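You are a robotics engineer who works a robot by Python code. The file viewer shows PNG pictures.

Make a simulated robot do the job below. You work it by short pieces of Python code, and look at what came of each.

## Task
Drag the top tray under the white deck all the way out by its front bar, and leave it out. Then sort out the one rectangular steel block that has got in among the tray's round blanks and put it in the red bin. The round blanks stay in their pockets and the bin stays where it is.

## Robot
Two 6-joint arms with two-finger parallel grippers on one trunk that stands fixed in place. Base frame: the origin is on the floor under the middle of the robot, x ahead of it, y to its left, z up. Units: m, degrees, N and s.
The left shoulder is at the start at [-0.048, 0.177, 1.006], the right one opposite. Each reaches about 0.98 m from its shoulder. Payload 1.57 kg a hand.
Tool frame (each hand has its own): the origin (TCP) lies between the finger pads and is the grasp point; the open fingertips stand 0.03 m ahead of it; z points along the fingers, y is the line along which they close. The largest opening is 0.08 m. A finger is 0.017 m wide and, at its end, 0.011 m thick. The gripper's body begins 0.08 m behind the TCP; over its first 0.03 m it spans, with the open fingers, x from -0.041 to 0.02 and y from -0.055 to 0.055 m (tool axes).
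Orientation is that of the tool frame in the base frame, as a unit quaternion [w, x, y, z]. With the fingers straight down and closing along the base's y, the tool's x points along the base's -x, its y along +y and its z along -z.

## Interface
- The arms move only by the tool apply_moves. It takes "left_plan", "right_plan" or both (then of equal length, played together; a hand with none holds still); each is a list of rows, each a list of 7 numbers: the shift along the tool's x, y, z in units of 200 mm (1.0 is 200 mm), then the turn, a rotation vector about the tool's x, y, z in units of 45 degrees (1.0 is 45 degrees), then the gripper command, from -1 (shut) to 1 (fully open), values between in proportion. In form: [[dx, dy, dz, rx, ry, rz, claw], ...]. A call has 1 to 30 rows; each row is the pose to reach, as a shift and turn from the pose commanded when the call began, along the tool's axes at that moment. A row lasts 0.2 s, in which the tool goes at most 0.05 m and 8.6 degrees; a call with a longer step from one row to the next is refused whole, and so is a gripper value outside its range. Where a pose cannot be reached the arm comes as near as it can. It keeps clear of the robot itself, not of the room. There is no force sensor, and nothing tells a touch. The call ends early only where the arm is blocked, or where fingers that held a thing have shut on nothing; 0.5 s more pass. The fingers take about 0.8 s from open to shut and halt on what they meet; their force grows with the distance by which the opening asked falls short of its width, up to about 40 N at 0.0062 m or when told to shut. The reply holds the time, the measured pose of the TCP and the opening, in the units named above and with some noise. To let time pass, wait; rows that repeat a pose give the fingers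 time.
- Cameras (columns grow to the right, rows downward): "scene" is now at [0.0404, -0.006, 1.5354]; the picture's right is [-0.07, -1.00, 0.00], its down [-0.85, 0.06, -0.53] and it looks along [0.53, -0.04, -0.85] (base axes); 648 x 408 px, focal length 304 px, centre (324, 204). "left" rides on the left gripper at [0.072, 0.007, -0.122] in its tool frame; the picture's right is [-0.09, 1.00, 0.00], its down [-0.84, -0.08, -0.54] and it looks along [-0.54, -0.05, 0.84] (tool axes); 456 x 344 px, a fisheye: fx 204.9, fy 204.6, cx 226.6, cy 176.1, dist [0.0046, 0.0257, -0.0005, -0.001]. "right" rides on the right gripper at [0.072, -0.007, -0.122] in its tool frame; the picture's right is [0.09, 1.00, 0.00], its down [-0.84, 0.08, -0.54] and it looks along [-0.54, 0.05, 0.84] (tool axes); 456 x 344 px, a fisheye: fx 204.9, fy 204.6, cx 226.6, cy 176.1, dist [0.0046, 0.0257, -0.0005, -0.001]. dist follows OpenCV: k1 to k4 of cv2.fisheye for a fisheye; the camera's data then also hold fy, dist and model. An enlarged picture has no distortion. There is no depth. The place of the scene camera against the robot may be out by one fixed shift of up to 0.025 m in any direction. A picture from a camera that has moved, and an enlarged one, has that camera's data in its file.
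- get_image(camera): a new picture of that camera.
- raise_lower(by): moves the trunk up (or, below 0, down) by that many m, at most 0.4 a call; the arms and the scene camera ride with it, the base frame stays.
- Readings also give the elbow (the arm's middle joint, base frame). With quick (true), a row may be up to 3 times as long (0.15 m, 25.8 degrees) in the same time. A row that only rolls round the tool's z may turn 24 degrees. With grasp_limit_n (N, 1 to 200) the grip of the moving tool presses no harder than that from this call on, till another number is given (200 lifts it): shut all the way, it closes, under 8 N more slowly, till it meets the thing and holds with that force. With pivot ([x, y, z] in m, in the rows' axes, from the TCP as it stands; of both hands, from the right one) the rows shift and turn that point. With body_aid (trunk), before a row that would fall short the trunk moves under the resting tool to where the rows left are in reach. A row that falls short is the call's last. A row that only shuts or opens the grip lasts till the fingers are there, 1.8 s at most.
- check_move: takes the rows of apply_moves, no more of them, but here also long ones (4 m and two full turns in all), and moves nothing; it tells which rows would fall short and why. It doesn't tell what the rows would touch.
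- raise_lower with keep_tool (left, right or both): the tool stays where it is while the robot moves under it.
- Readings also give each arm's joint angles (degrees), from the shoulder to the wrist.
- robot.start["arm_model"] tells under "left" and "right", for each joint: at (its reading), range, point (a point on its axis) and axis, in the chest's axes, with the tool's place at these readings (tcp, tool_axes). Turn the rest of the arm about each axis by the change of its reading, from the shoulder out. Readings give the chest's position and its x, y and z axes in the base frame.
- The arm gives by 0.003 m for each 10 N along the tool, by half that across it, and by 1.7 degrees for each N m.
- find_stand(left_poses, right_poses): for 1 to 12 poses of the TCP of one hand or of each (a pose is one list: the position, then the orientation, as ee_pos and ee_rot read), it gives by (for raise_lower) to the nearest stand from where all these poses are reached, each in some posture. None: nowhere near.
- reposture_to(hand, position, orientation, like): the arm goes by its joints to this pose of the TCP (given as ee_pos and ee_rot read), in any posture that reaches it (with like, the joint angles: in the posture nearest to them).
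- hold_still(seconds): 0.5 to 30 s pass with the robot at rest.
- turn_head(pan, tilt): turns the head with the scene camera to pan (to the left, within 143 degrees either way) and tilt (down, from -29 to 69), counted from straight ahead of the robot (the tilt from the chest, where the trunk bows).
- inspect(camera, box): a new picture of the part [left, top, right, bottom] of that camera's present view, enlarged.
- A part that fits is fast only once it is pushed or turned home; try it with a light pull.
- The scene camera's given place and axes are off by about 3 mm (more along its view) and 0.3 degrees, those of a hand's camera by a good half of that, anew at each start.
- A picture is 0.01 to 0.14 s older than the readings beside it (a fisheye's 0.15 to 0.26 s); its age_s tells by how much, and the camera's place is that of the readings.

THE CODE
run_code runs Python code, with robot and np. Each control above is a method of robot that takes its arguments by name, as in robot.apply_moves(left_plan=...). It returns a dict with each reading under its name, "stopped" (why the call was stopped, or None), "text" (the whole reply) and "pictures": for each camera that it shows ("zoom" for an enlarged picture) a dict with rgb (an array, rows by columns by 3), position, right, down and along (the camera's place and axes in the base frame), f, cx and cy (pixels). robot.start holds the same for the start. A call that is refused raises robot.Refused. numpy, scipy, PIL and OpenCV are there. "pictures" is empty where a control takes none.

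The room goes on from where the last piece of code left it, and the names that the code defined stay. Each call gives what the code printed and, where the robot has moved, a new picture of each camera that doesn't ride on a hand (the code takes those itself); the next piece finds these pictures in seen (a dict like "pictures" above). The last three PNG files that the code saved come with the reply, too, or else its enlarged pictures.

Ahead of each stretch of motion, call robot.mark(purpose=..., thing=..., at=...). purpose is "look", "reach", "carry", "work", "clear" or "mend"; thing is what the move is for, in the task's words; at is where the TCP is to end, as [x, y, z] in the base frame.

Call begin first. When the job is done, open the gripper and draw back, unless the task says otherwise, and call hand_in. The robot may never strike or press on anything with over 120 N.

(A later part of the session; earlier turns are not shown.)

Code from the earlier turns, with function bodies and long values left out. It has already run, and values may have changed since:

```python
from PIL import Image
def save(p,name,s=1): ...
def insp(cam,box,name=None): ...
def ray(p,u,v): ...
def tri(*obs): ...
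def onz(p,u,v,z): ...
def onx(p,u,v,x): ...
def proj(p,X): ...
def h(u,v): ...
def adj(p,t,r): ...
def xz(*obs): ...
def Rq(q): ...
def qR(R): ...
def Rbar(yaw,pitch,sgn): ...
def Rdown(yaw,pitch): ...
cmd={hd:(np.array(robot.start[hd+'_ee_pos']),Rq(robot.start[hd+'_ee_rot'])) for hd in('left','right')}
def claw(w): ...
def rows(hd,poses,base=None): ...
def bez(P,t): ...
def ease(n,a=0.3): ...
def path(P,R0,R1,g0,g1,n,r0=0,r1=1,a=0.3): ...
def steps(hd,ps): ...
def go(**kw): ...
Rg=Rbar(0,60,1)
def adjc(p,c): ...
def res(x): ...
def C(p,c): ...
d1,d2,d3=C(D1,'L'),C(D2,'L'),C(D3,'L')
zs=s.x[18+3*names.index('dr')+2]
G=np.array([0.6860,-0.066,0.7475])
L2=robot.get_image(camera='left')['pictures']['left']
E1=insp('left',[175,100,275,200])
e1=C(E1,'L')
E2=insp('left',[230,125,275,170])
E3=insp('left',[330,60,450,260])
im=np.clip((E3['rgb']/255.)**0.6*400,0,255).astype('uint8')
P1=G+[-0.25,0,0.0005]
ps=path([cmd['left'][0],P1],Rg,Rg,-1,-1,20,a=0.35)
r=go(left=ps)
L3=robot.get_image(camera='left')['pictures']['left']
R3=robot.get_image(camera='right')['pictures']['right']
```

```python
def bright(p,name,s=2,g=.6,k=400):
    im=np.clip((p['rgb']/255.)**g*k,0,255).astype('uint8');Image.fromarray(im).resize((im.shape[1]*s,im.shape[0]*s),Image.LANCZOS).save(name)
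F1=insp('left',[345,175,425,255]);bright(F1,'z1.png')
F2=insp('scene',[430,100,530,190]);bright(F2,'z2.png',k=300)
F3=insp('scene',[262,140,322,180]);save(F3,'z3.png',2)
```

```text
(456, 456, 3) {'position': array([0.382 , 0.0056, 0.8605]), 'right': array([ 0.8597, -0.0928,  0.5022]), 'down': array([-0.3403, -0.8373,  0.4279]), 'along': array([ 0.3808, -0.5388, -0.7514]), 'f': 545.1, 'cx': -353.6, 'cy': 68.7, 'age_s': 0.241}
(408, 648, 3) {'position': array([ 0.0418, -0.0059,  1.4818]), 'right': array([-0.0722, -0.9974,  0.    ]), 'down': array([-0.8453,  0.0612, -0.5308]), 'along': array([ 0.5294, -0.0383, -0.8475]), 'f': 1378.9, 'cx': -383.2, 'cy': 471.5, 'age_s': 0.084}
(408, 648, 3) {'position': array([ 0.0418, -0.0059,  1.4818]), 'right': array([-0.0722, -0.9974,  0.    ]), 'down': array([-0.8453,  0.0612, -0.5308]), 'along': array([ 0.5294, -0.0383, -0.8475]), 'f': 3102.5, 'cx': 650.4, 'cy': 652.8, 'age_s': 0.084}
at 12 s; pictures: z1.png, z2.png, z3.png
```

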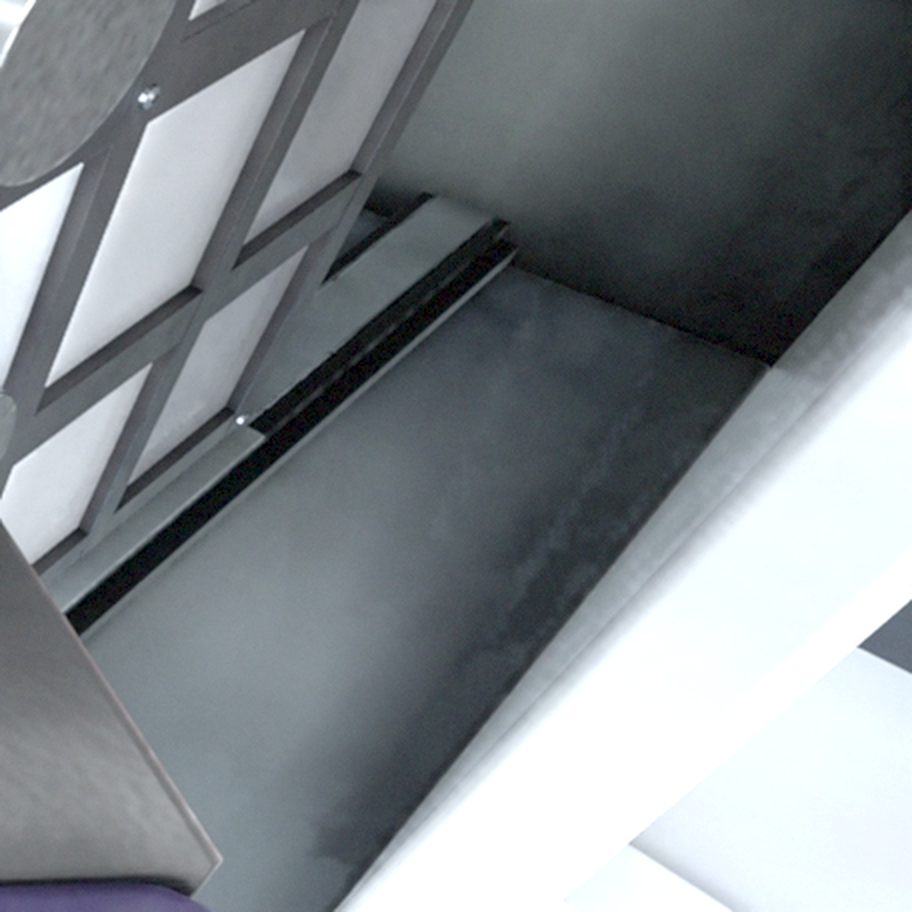

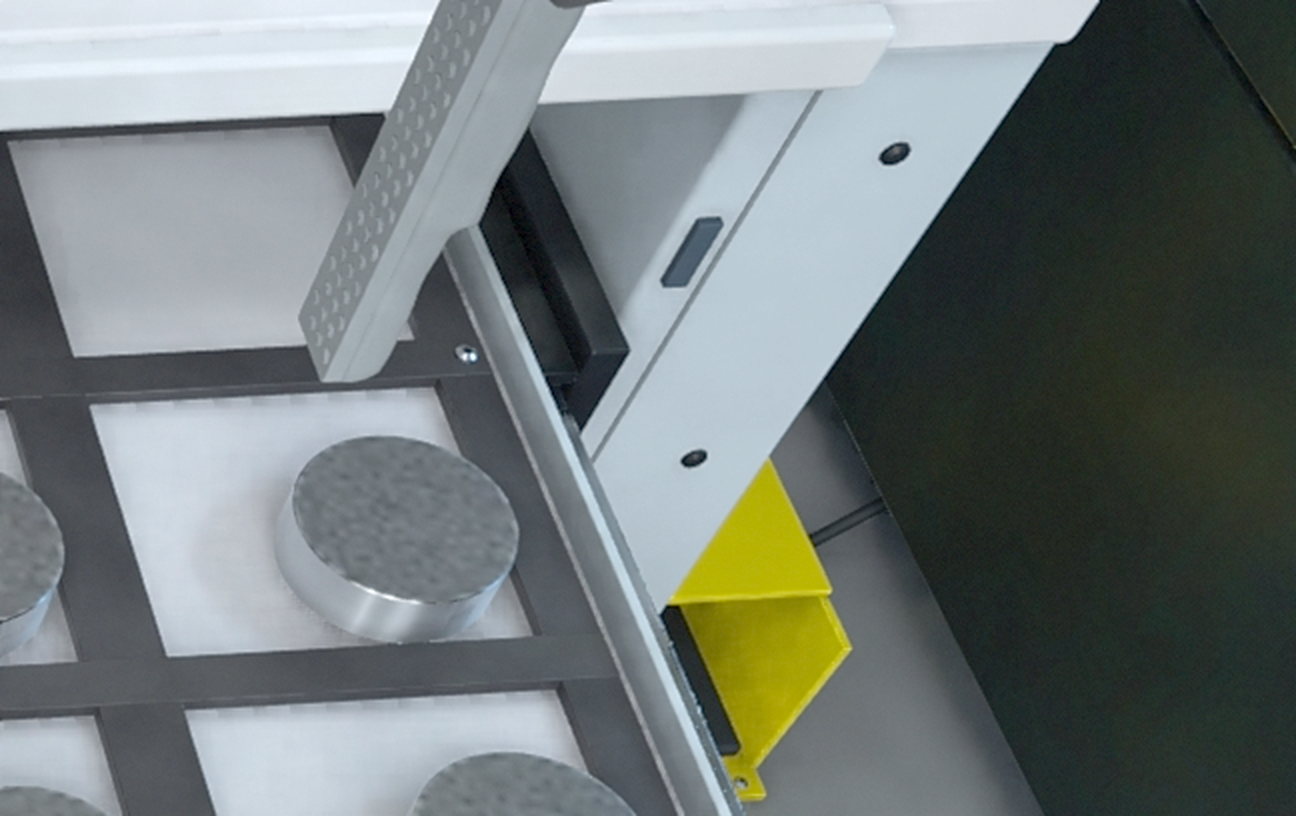

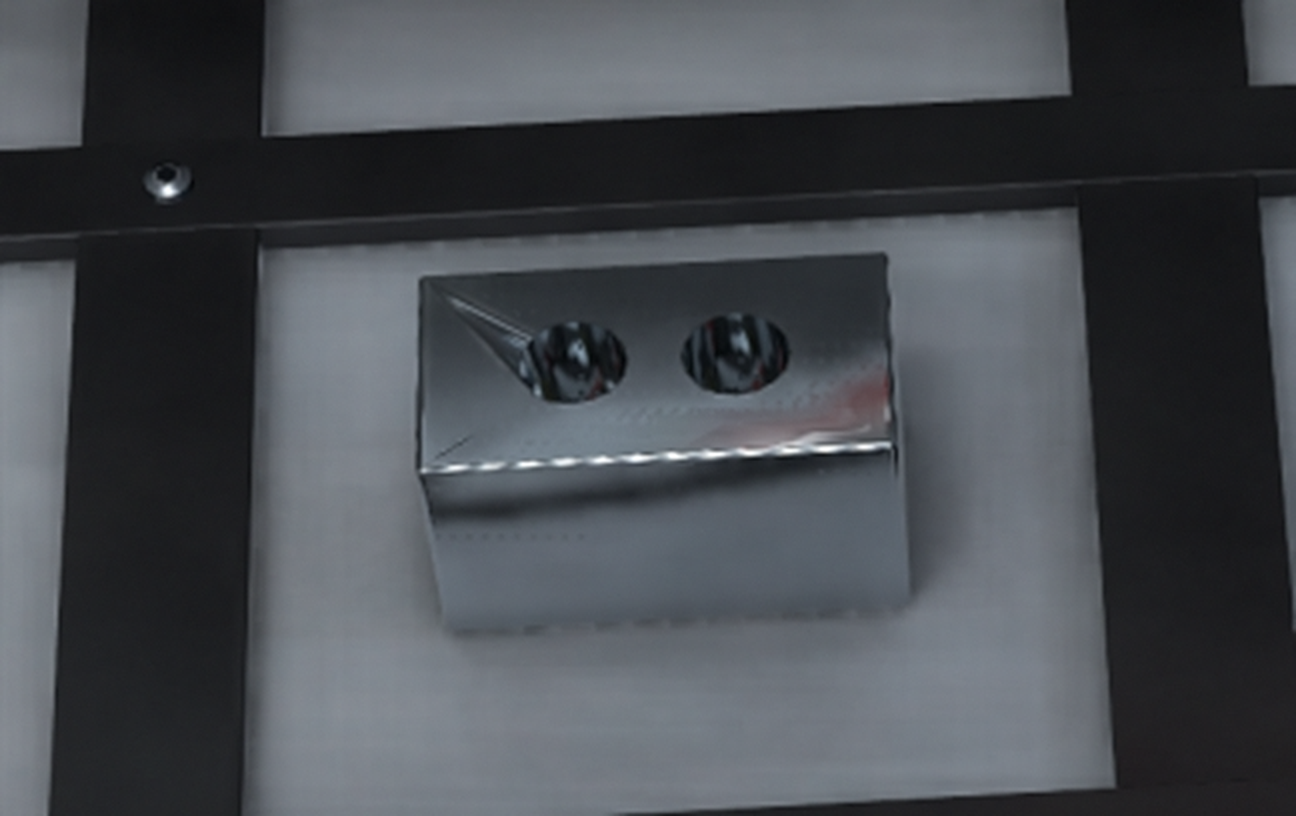

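```python
robot.mark(purpose='work',thing="top tray's front bar",at=[0.33,-0.066,0.748])
for i in range(12):
    p=cmd['left'][0]
    ps=[(p+[-0.0075,0,0],Rg,-1),(p+[-0.015,0,0],Rg,-1)]
    r=robot.apply_moves(left_plan=rows('left',ps))
    cmd['left']=(ps[-1][0],Rg)
    lag=np.array(r['left_ee_pos'])-ps[-1][0]
    print(r['stopped'],r['left_ee_pos'],lag,r['left_width'],r['left_ee_rot'])
    if r['stopped'] or lag[0]>0.0055 or abs(r['left_width']-0.0312)>0.002: break
print(r['text'])
L4=robot.get_image(camera='left')['pictures']['left']; save(L4,'l.png',2)
```

```text
None [0.4218, -0.0664, 0.7514] [ 0.0008 -0.0004  0.0034] 0.0311 [0.182, 0.684, 0.682, 0.185]
None [0.4059, -0.0656, 0.7528] [-0.0001  0.0004  0.0048] 0.0311 [0.182, 0.684, 0.682, 0.185]
None [0.3901, -0.0656, 0.7514] [-0.0009  0.0004  0.0034] 0.0311 [0.182, 0.684, 0.682, 0.185]
None [0.3765, -0.0661, 0.7519] [ 0.0005 -0.0001  0.0039] 0.0311 [0.182, 0.683, 0.683, 0.185]
None [0.3609, -0.0659, 0.7517] [-0.0001  0.0001  0.0037] 0.031 [0.182, 0.683, 0.683, 0.185]
None [0.346, -0.0658, 0.7514] [0.     0.0002 0.0034] 0.031 [0.182, 0.683, 0.683, 0.185]
None [0.3317, -0.0655, 0.7522] [0.0007 0.0005 0.0042] 0.031 [0.182, 0.684, 0.682, 0.184]
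None [0.317, -0.0654, 0.7519] [0.001  0.0006 0.0039] 0.031 [0.182, 0.684, 0.682, 0.185]
None [0.3005, -0.0658, 0.7528] [-0.0005  0.0002  0.0048] 0.031 [0.182, 0.684, 0.682, 0.185]
None [0.2854, -0.0659, 0.7532] [-0.0006  0.0001  0.0052] 0.031 [0.182, 0.684, 0.682, 0.185]
None [0.2712, -0.0665, 0.7518] [ 0.0002 -0.0005  0.0038] 0.031 [0.182, 0.683, 0.683, 0.185]
None [0.2568, -0.0656, 0.752] [0.0008 0.0004 0.004 ] 0.031 [0.182, 0.683, 0.683, 0.185]
clock: 21.8
left_ee_pos: [0.2568, -0.0656, 0.752]
left_ee_rot: [0.182, 0.683, 0.683, 0.185]
left_width: 0.031
left_joint angles: [-49.0, 19.8, 0.0, 160.4, -32.2, 65.4, -33.7]
left_elbow: [0.0619, 0.0883, 1.258]
right_ee_pos: [0.3975, -0.1822, 1.1317]
right_ee_rot: [0.0, -0.001, 1.0, 0.0]
right_width: 0.0797
right_joint angles: [0.9, 0.2, 0.0, 66.6, 0.1, 80.5, -0.9]
right_elbow: [-0.0073, -0.1778, 1.2903]
left joints allow a turn about the tool's z of: [130.0, -200.0]
trunk travel left (down, up): [-0.237, 0.09]
chest position: [-0.0969, -0.0002, 0.958]
chest axes: [[0.9861, 0.0, -0.1663], [0.0, 1.0, -0.0003], [0.1663, 0.0003, 0.9861]]
head pan, tilt: [-4.1, 57.9]
at 22 s; pictures: scene, l.png
```

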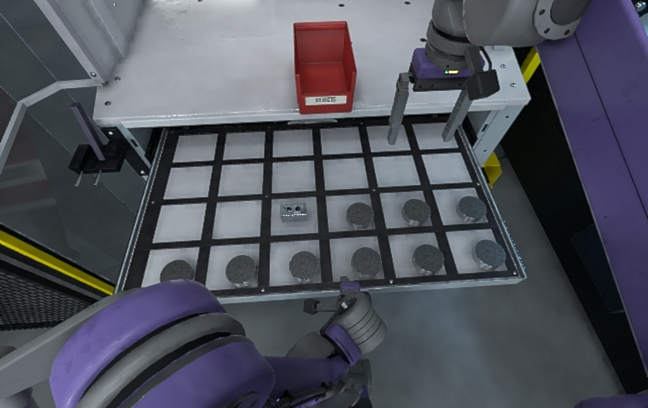

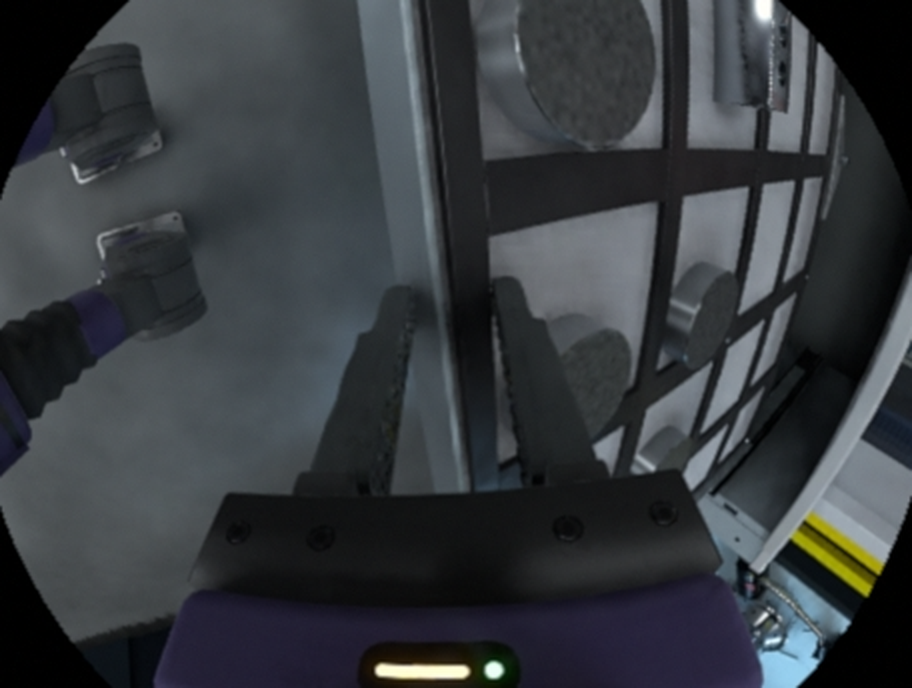

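```python
p=cmd['left'][0]
ps=[(p+[-0.01*k,0,0],Rg,-1) for k in range(1,18)]
print(robot.check_move(left_plan=rows('left',ps))['text'])
R4=robot.get_image(camera='right')['pictures']['right']; save(R4,'r.png',2)
F2=insp('scene',[430,110,540,290]);bright(F2,'z2.png',k=300)
F4=insp('scene',[270,100,360,150]);bright(F4,'z3.png',k=300)
```

```text
left hand would fall short: row 6, 7, 8, 9, 10, 11, 12, 13, 14, 15, 16, 17 (row 6: joint 3 at its end (1 is at the shoulder); short by 0.011 m and 0.0 degrees; the last pose is in reach with the trunk moved by -0.05 m; with body_aid the robot looks for a place from which the rows are in reach)
(408, 648, 3) {'position': array([ 0.0411, -0.0056,  1.4818]), 'right': array([-0.0722, -0.9974,  0.0002]), 'down': array([-0.845 ,  0.061 , -0.5313]), 'along': array([ 0.5299, -0.0385, -0.8472]), 'f': 689.5, 'cx': -40.9, 'cy': 213.1, 'age_s': 0.113}
(408, 648, 3) {'position': array([ 0.0411, -0.0056,  1.4818]), 'right': array([-0.0722, -0.9974,  0.0002]), 'down': array([-0.845 ,  0.061 , -0.5313]), 'along': array([ 0.5299, -0.0385, -0.8472]), 'f': 2190.0, 'cx': 388.8, 'cy': 772.8, 'age_s': 0.113}
at 22 s; pictures: scene, r.png, z2.png, z3.png
```

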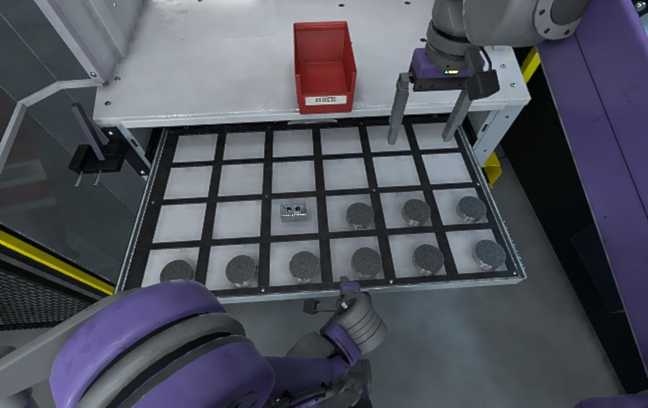

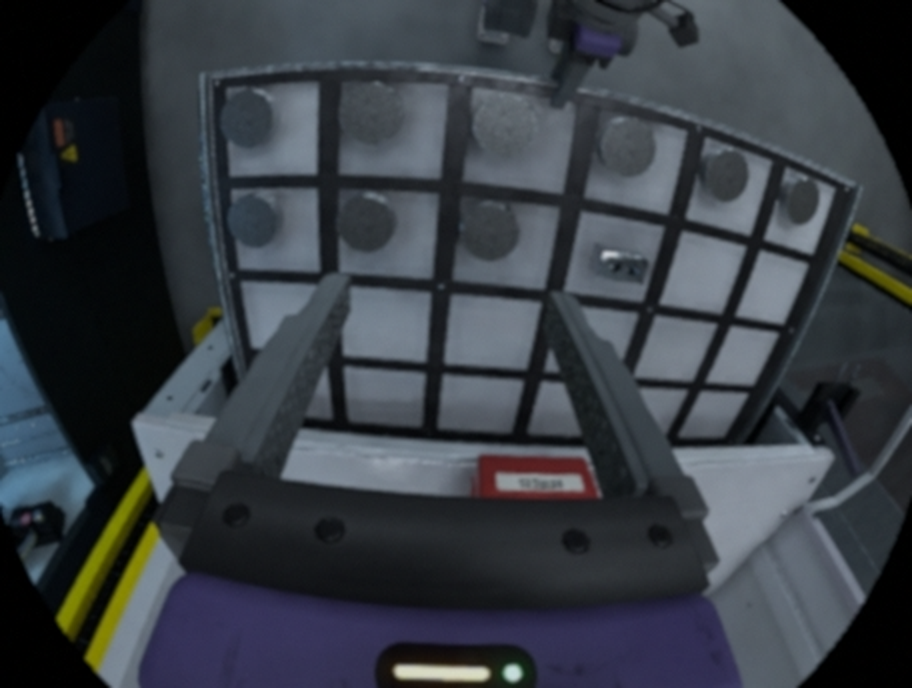

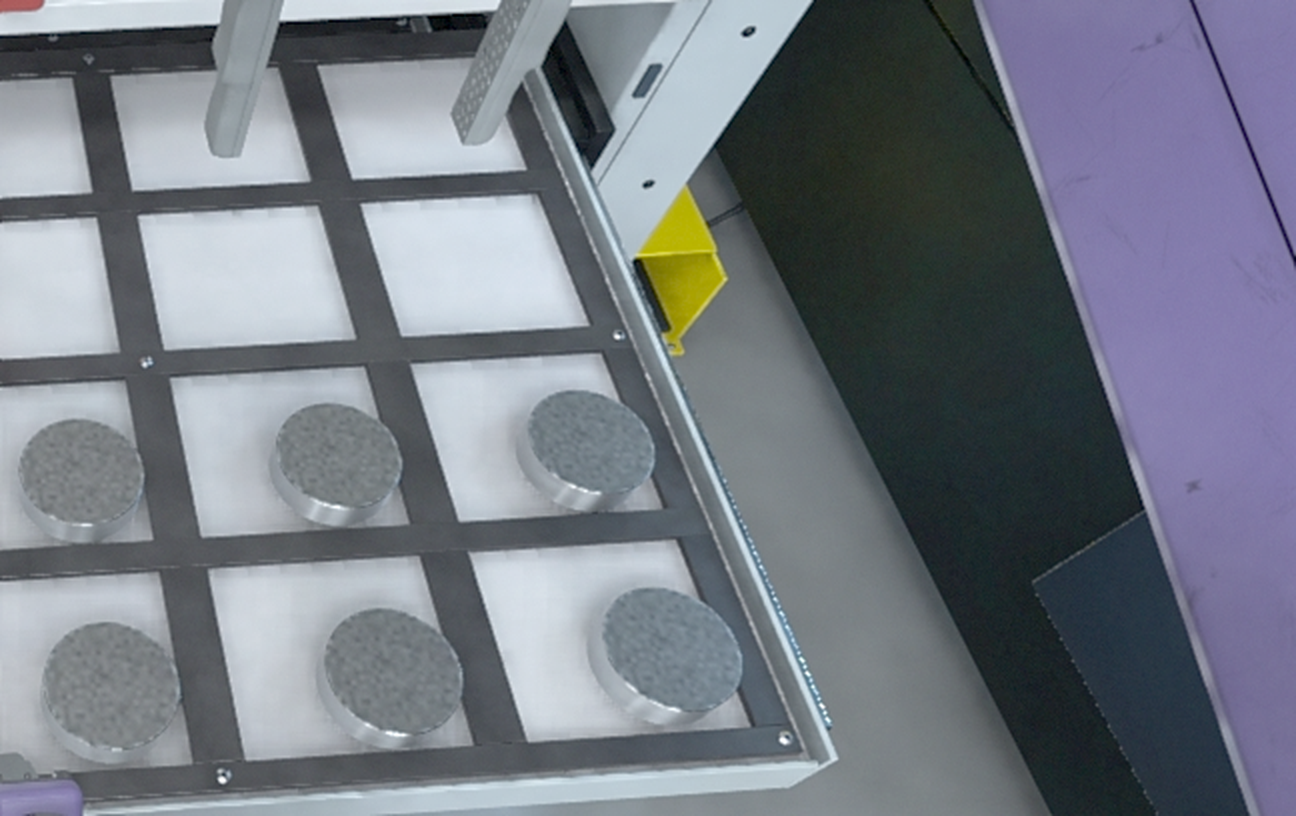

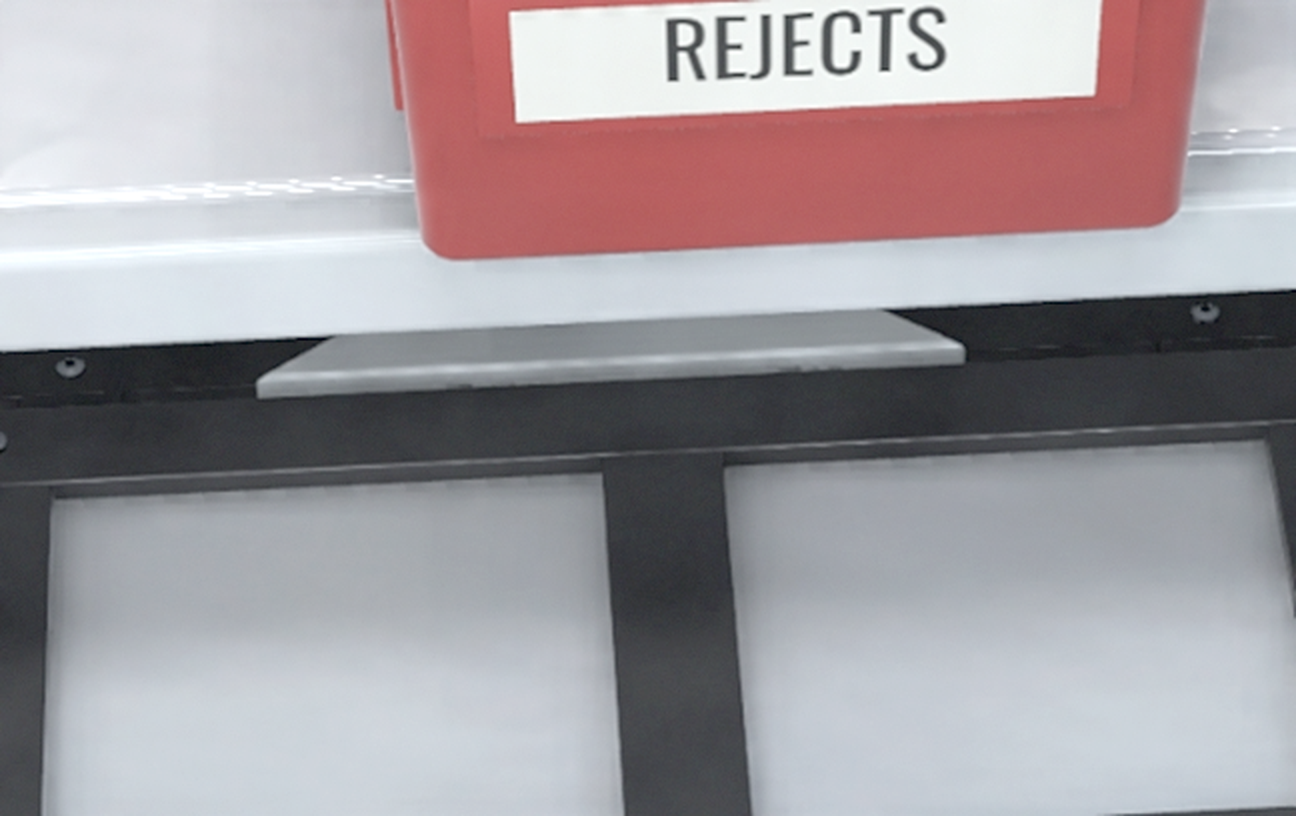

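```python
robot.mark(purpose='work',thing="top tray's front bar",at=[0.211,-0.066,0.748])
def creep(n,d=0.015):
    for i in range(n):
        p=cmd['left'][0]
        ps=[(p+[-d/2,0,0],Rg,-1),(p+[-d,0,0],Rg,-1)]
        r=robot.apply_moves(left_plan=rows('left',ps))
        cmd['left']=(ps[-1][0],Rg)
        lag=np.array(r['left_ee_pos'])-ps[-1][0]
        print(r['stopped'],r['left_ee_pos'],lag,r['left_width'],r['left_ee_rot'])
        if r['stopped'] or lag[0]>0.005 or abs(r['left_width']-0.0312)>0.002: break
    print(r['text']);return r
r=creep(3)
L4=robot.get_image(camera='left')['pictures']['left']; save(L4,'l.png',2)
```

```text
None [0.24, -0.0664, 0.7518] [-0.001  -0.0004  0.0038] 0.031 [0.182, 0.683, 0.683, 0.185]
None [0.2263, -0.0672, 0.7515] [ 0.0003 -0.0012  0.0035] 0.031 [0.182, 0.683, 0.683, 0.185]
None [0.21, -0.0666, 0.7515] [-0.001  -0.0006  0.0035] 0.031 [0.182, 0.683, 0.683, 0.186]
clock: 24.2
left_ee_pos: [0.21, -0.0666, 0.7515]
left_ee_rot: [0.182, 0.683, 0.683, 0.186]
left_width: 0.031
left_joint angles: [-55.8, 19.6, 0.0, 165.5, -34.7, 69.1, -27.6]
left_elbow: [0.0516, 0.0806, 1.2595]
right_ee_pos: [0.3977, -0.1823, 1.1316]
right_ee_rot: [0.0, -0.001, 1.0, 0.0]
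right_width: 0.0797
right_joint angles: [0.9, 0.2, 0.0, 66.6, 0.1, 80.5, -0.9]
right_elbow: [-0.0058, -0.1761, 1.291]
left joints allow a turn about the tool's z of: [140.0, -200.0]
trunk travel left (down, up): [-0.237, 0.09]
chest position: [-0.0966, -0.0002, 0.958]
chest axes: [[0.986, 0.0, -0.1665], [0.0, 1.0, -0.0002], [0.1665, 0.0002, 0.986]]
head pan, tilt: [-4.1, 57.9]
at 24 s; pictures: scene, l.png
```

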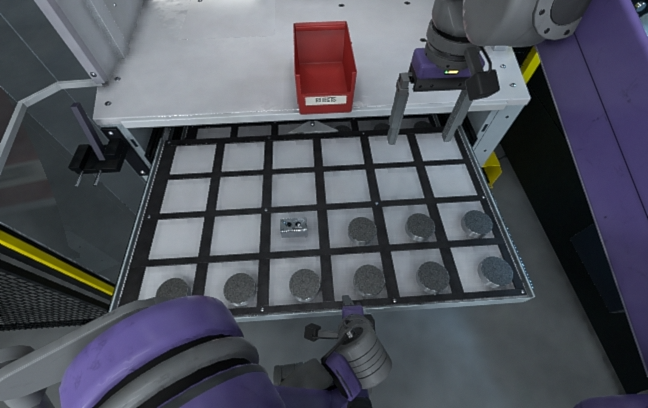

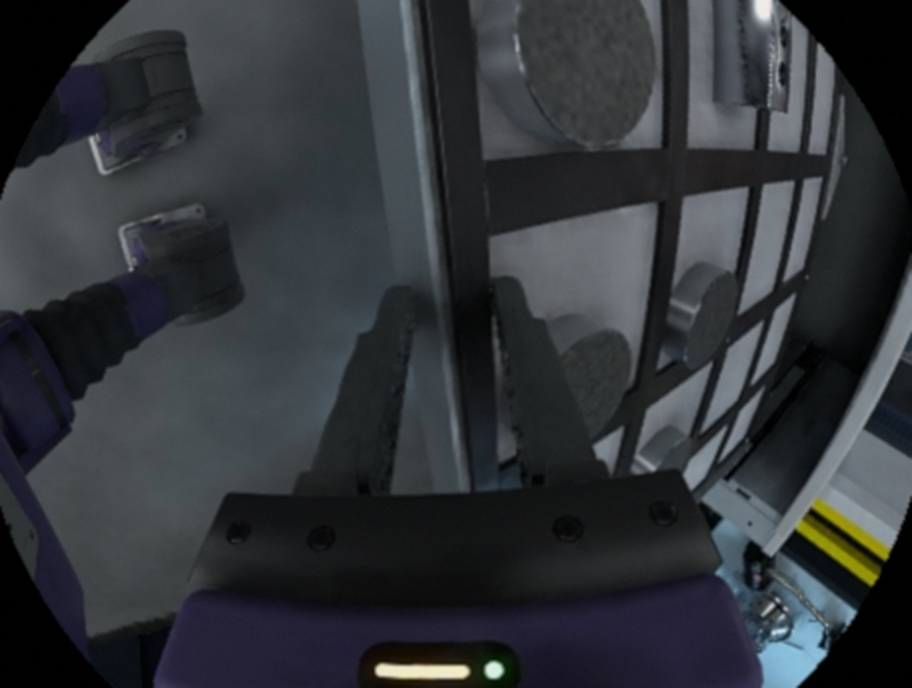

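```python
robot.mark(purpose='work',thing="top tray's front bar",at=[0.16,-0.066,0.748])
r=robot.raise_lower(by=-0.05,keep_tool='left');print(r['stopped'],r['text'])
L5=robot.get_image(camera='left')['pictures']['left']; save(L5,'l.png',2)
p=cmd['left'][0]
ps=[(p+[-0.01*k,0,0],Rg,-1) for k in range(1,18)]
print(robot.check_move(left_plan=rows('left',ps))['text'])
```

```text
None clock: 25.6
left_ee_pos: [0.2101, -0.0666, 0.7518]
left_ee_rot: [0.179, 0.683, 0.684, 0.182]
left_width: 0.0308
left_joint angles: [-55.9, 5.2, 0.0, 148.9, -35.2, 68.9, -27.3]
left_elbow: [0.0104, 0.1512, 1.2374]
right_ee_pos: [0.3989, -0.1827, 1.0808]
right_ee_rot: [0.0, -0.001, 1.0, 0.0]
right_width: 0.0797
right_joint angles: [0.8, 0.6, 0.0, 65.1, 0.1, 79.4, -0.8]
right_elbow: [-0.0052, -0.1776, 1.2416]
trunk travel left (down, up): [-0.187, 0.14]
chest position: [-0.104, -0.0003, 0.9104]
chest axes: [[0.9826, 0.0, -0.1855], [0.0, 1.0, -0.0001], [0.1855, 0.0001, 0.9826]]
head pan, tilt: [-4.1, 57.9]
left hand would fall short: row 16, 17 (row 16: the arm would meet the robot's body; short by 0.007 m and 0.0 degrees; no clear posture reaches the last pose from here; it does with the tool turned by [0.0, 15.0, 0.0] degrees about the base axes; with body_aid the robot looks for a place from which the rows are in reach)
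at 26 s; pictures: scene, l.png
```

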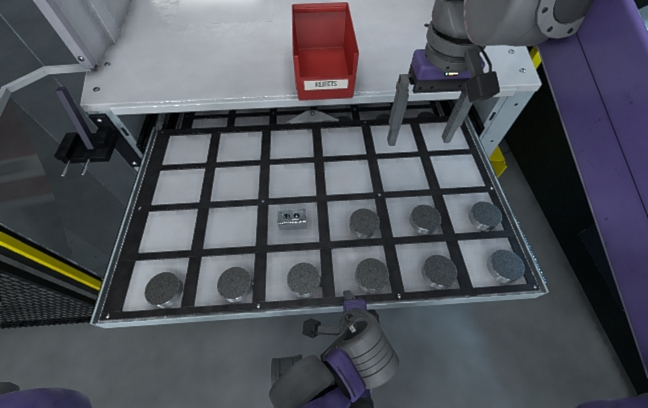

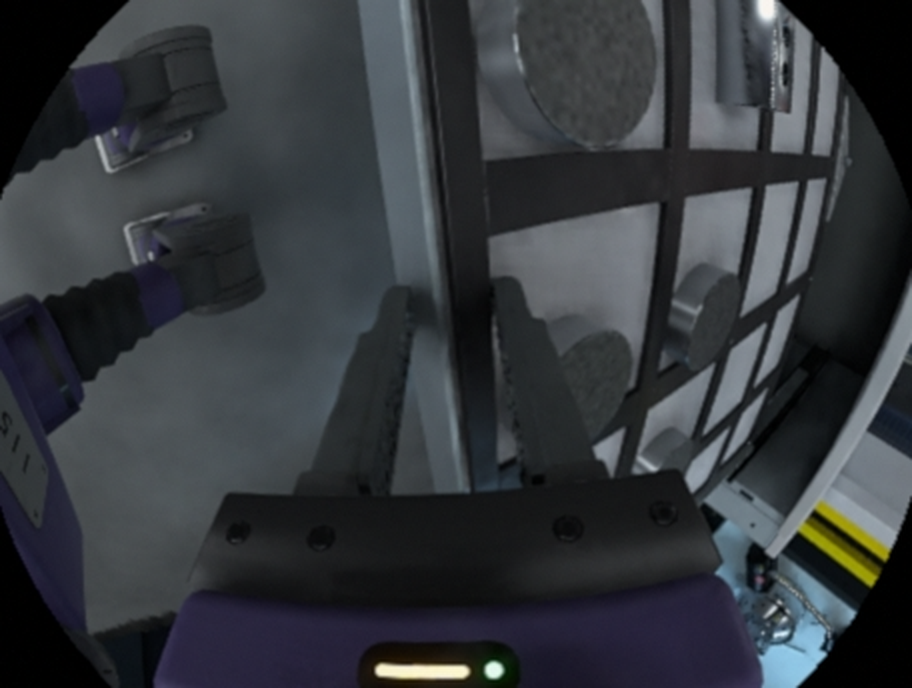

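```python
r=creep(6)
L4=robot.get_image(camera='left')['pictures']['left']; save(L4,'l.png',2)
```

```text
None [0.1961, -0.0667, 0.7524] [ 0.0001 -0.0007  0.0044] 0.0308 [0.181, 0.683, 0.683, 0.183]
None [0.1821, -0.0652, 0.7524] [0.0011 0.0008 0.0044] 0.0308 [0.181, 0.683, 0.683, 0.184]
None [0.167, -0.0661, 0.7525] [ 0.001  -0.0001  0.0045] 0.0306 [0.181, 0.683, 0.683, 0.184]
None [0.1508, -0.0657, 0.7519] [-0.0002  0.0003  0.0039] 0.0306 [0.181, 0.682, 0.684, 0.185]
None [0.1364, -0.0657, 0.7518] [0.0004 0.0003 0.0038] 0.0306 [0.182, 0.683, 0.683, 0.185]
None [0.1195, -0.0644, 0.7522] [-0.0015  0.0016  0.0042] 0.0306 [0.182, 0.683, 0.683, 0.185]
clock: 30.2
left_ee_pos: [0.1195, -0.0644, 0.7522]
left_ee_rot: [0.182, 0.683, 0.683, 0.185]
left_width: 0.0306
left_joint angles: [-72.9, 4.5, 0.0, 156.2, -39.6, 79.1, -13.1]
left_elbow: [-0.0001, 0.1492, 1.2403]
right_ee_pos: [0.3981, -0.1814, 1.0812]
right_ee_rot: [0.0, -0.001, 1.0, 0.0]
right_width: 0.0797
right_joint angles: [0.8, 0.5, 0.0, 65.1, 0.1, 79.4, -0.8]
right_elbow: [-0.0067, -0.1739, 1.2443]
left joints allow a turn about the tool's z of: [150.0, -180.0]
trunk travel left (down, up): [-0.187, 0.14]
chest position: [-0.1041, -0.0001, 0.9104]
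chest axes: [[0.9827, -0.0001, -0.1854], [0.0, 1.0, -0.0003], [0.1854, 0.0003, 0.9827]]
head pan, tilt: [-4.1, 57.9]
at 30 s; pictures: scene, l.png
```

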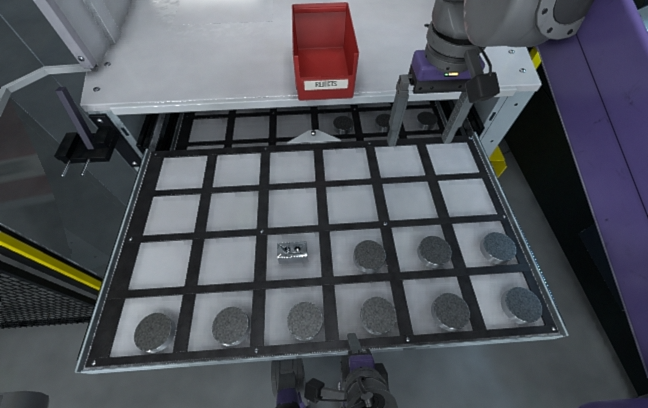

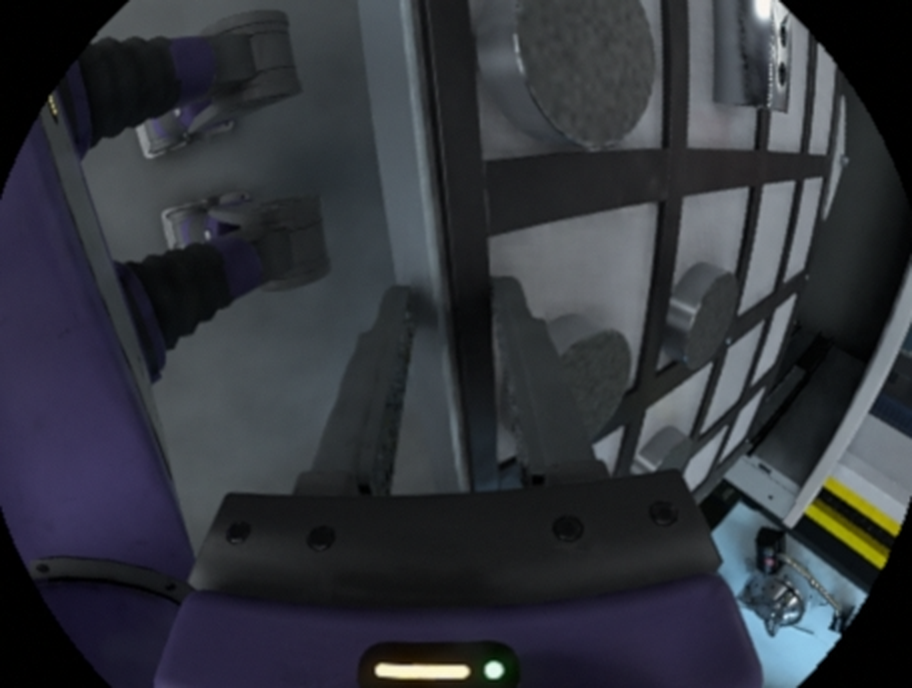

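```python
F2=insp('scene',[450,115,540,215]);bright(F2,'z1.png',k=300)
F4=insp('scene',[95,120,185,220]);bright(F4,'z2.png',k=300)
R4=robot.get_image(camera='right')['pictures']['right']; save(R4,'r.png',2)
p=cmd['left'][0]
ps=[(p+[-0.005*k,0,0],Rg,-1) for k in range(1,18)]
print(robot.check_move(left_plan=rows('left',ps))['text'])
```

```text
(408, 648, 3) {'position': array([ 0.044 , -0.0055,  1.433 ]), 'right': array([-0.0722, -0.9974,  0.0003]), 'down': array([-0.8452,  0.061 , -0.531 ]), 'along': array([ 0.5296, -0.0386, -0.8474]), 'f': 1241.0, 'cx': -373.7, 'cy': 363.1, 'age_s': 0.114}
(408, 648, 3) {'position': array([ 0.044 , -0.0055,  1.433 ]), 'right': array([-0.0722, -0.9974,  0.0003]), 'down': array([-0.8452,  0.061 , -0.531 ]), 'along': array([ 0.5296, -0.0386, -0.8474]), 'f': 1241.0, 'cx': 1074.7, 'cy': 342.7, 'age_s': 0.114}
left hand would fall short: row 14, 15, 16, 17 (row 14: the arm would meet the robot's body; short by 0.008 m and 0.0 degrees; no clear posture reaches the last pose from here; with body_aid the robot looks for a place from which the rows are in reach)
at 30 s; pictures: scene, z1.png, z2.png, r.png
```

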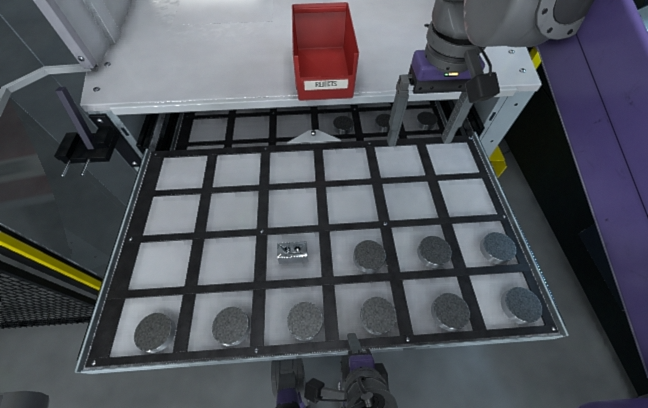

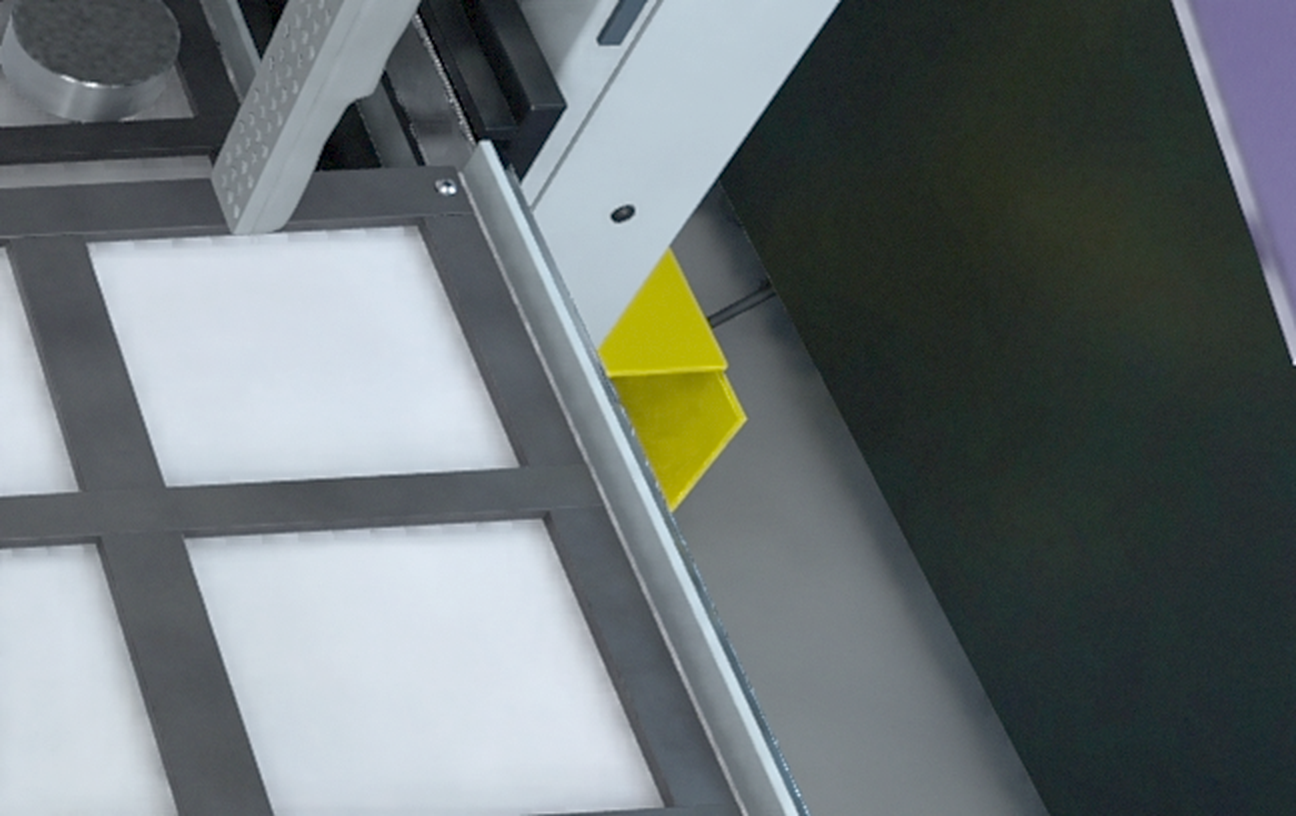

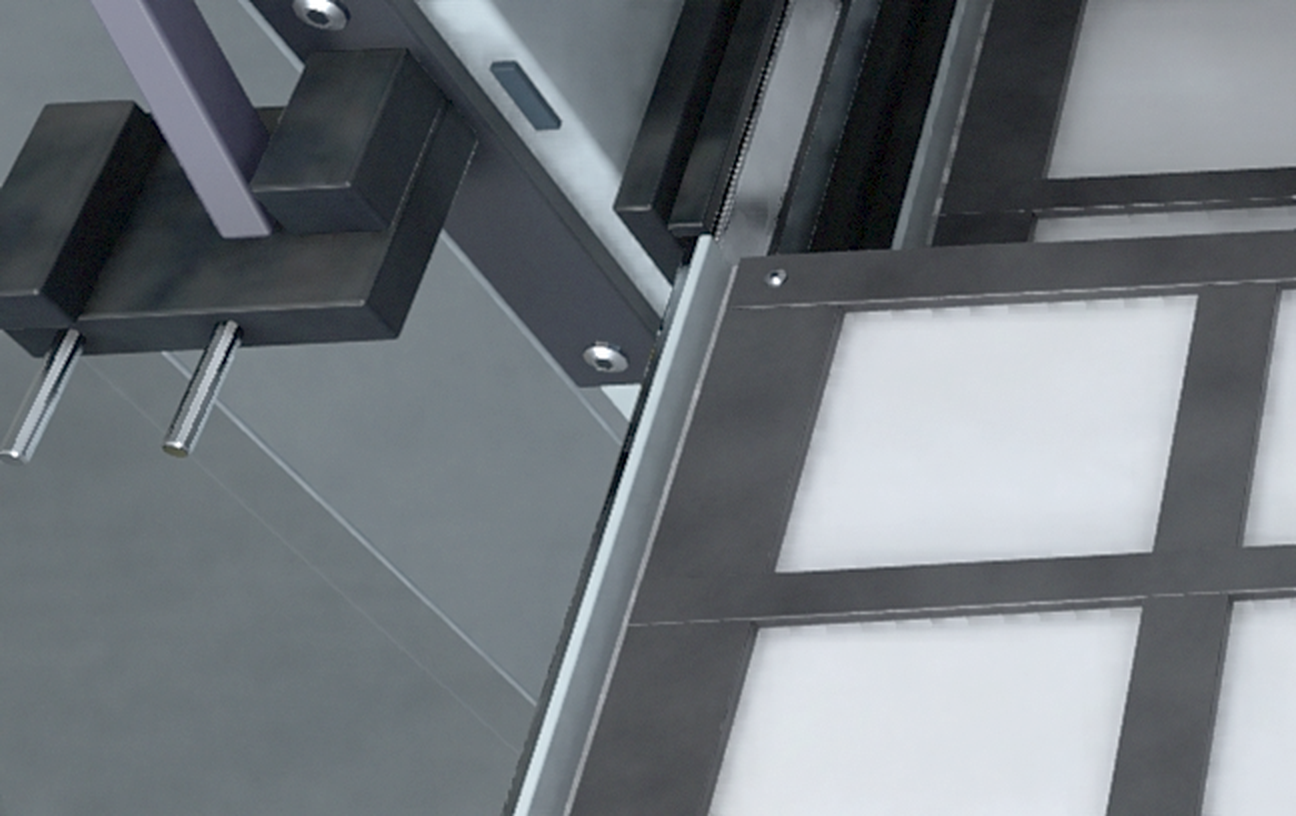

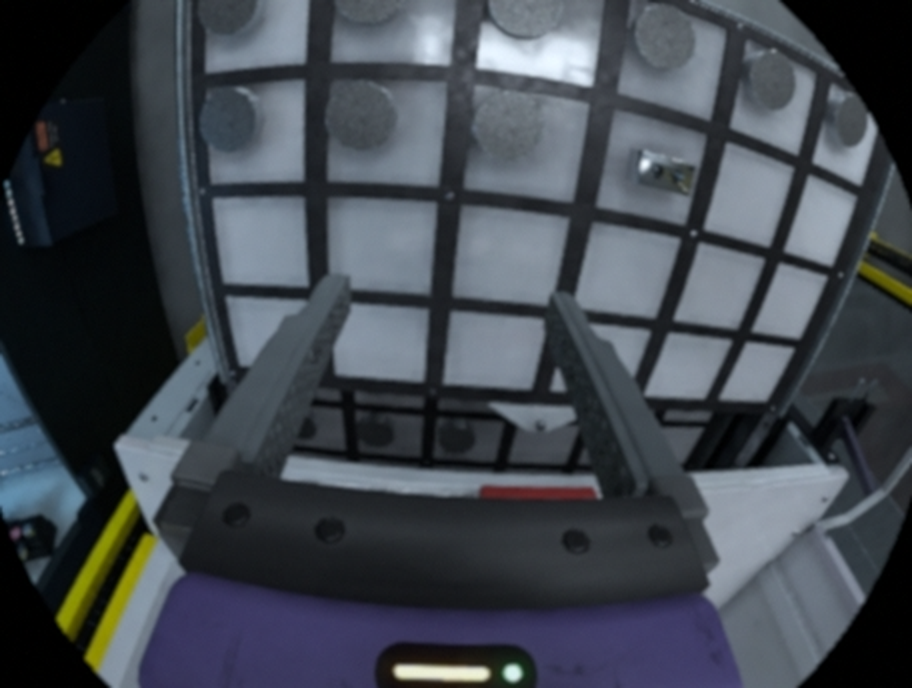

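```python
robot.mark(purpose='work',thing="top tray's front bar",at=[0.08,-0.066,0.748])
r=creep(4,0.0135)
L4=robot.get_image(camera='left')['pictures']['left']; save(L4,'l.png',2)
```

```text
None [0.1069, -0.0661, 0.7527] [-0.0006 -0.0001  0.0047] 0.0306 [0.183, 0.683, 0.683, 0.185]
None [0.1025, -0.0655, 0.7511] [0.0085 0.0005 0.0031] 0.0307 [0.186, 0.682, 0.682, 0.189]
clock: 31.7
left_ee_pos: [0.1025, -0.0655, 0.7511]
left_ee_rot: [0.186, 0.682, 0.682, 0.189]
left_width: 0.0307
left_joint angles: [-77.5, 5.4, 0.0, 158.4, -40.9, 81.9, -9.5]
left_elbow: [-0.0031, 0.1457, 1.2375]
right_ee_pos: [0.4006, -0.1814, 1.079]
right_ee_rot: [-0.003, 0.0, 1.0, 0.0]
right_width: 0.0797
right_joint angles: [0.8, 0.5, 0.0, 65.2, 0.1, 79.4, -0.8]
right_elbow: [-0.0067, -0.1739, 1.2443]
left joints allow a turn about the tool's z of: [160.0, -110.0]
trunk travel left (down, up): [-0.187, 0.14]
chest position: [-0.1015, 0.0017, 0.9102]
chest axes: [[0.9821, 0.0, -0.1881], [0.0, 1.0, -0.0003], [0.1881, 0.0003, 0.9821]]
head pan, tilt: [-4.1, 57.9]
at 32 s; pictures: scene, l.png
```

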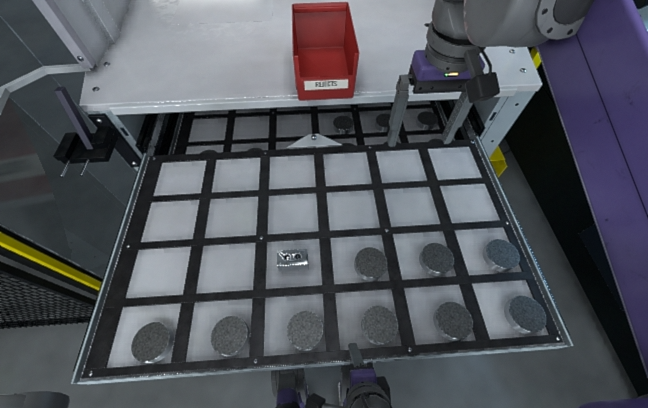

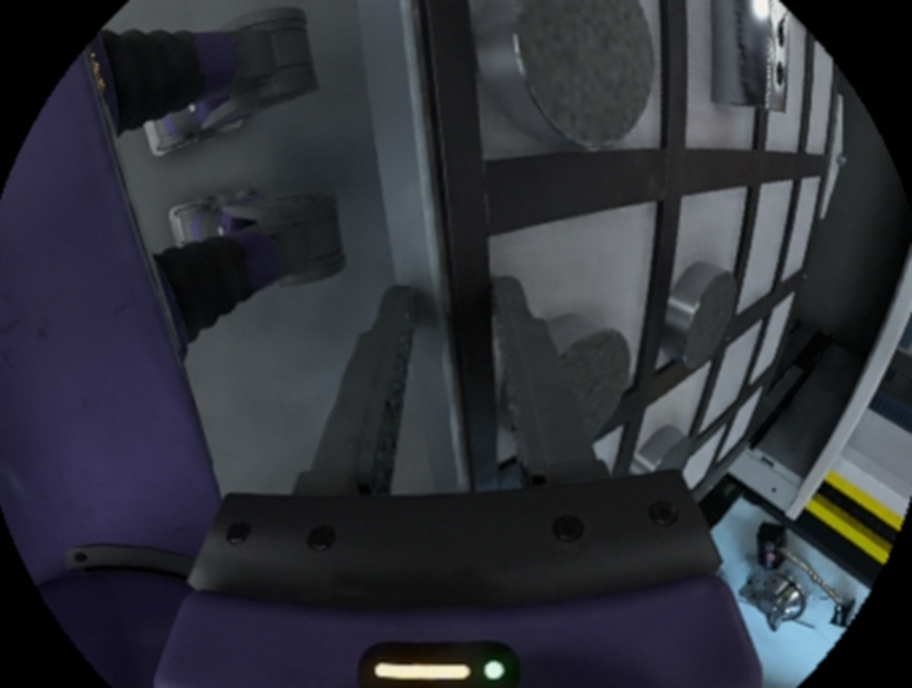

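```python
K1=insp('scene',[255,230,330,285]);save(K1,'z1.png',2)
K2=insp('right',[305,50,365,115]);save(K2,'z2.png',2)
K3=insp('scene',[270,0,380,105]);save(K3,'z3.png',2)
```

```text
(408, 648, 3) {'position': array([ 0.0478, -0.0056,  1.4329]), 'right': array([-0.0721, -0.9974,  0.0005]), 'down': array([-0.8467,  0.061 , -0.5286]), 'along': array([ 0.5272, -0.0385, -0.8489]), 'f': 2256.4, 'cx': 557.7, 'cy': -192.9, 'age_s': 0.108}
(456, 456, 3) {'position': array([ 0.3285, -0.19  ,  1.2014]), 'right': array([-0.0936,  0.9957,  0.0013]), 'down': array([0.8395, 0.0782, 0.5377]), 'along': array([ 0.5353,  0.0514, -0.8431]), 'f': 876.4, 'cx': -358.8, 'cy': 739.3, 'age_s': 0.235}
(408, 648, 3) {'position': array([ 0.0478, -0.0056,  1.4329]), 'right': array([-0.0721, -0.9974,  0.0005]), 'down': array([-0.8467,  0.061 , -0.5286]), 'along': array([ 0.5272, -0.0385, -0.8489]), 'f': 1181.9, 'cx': 320.1, 'cy': 792.7, 'age_s': 0.108}
at 32 s; pictures: z1.png, z2.png, z3.png
```

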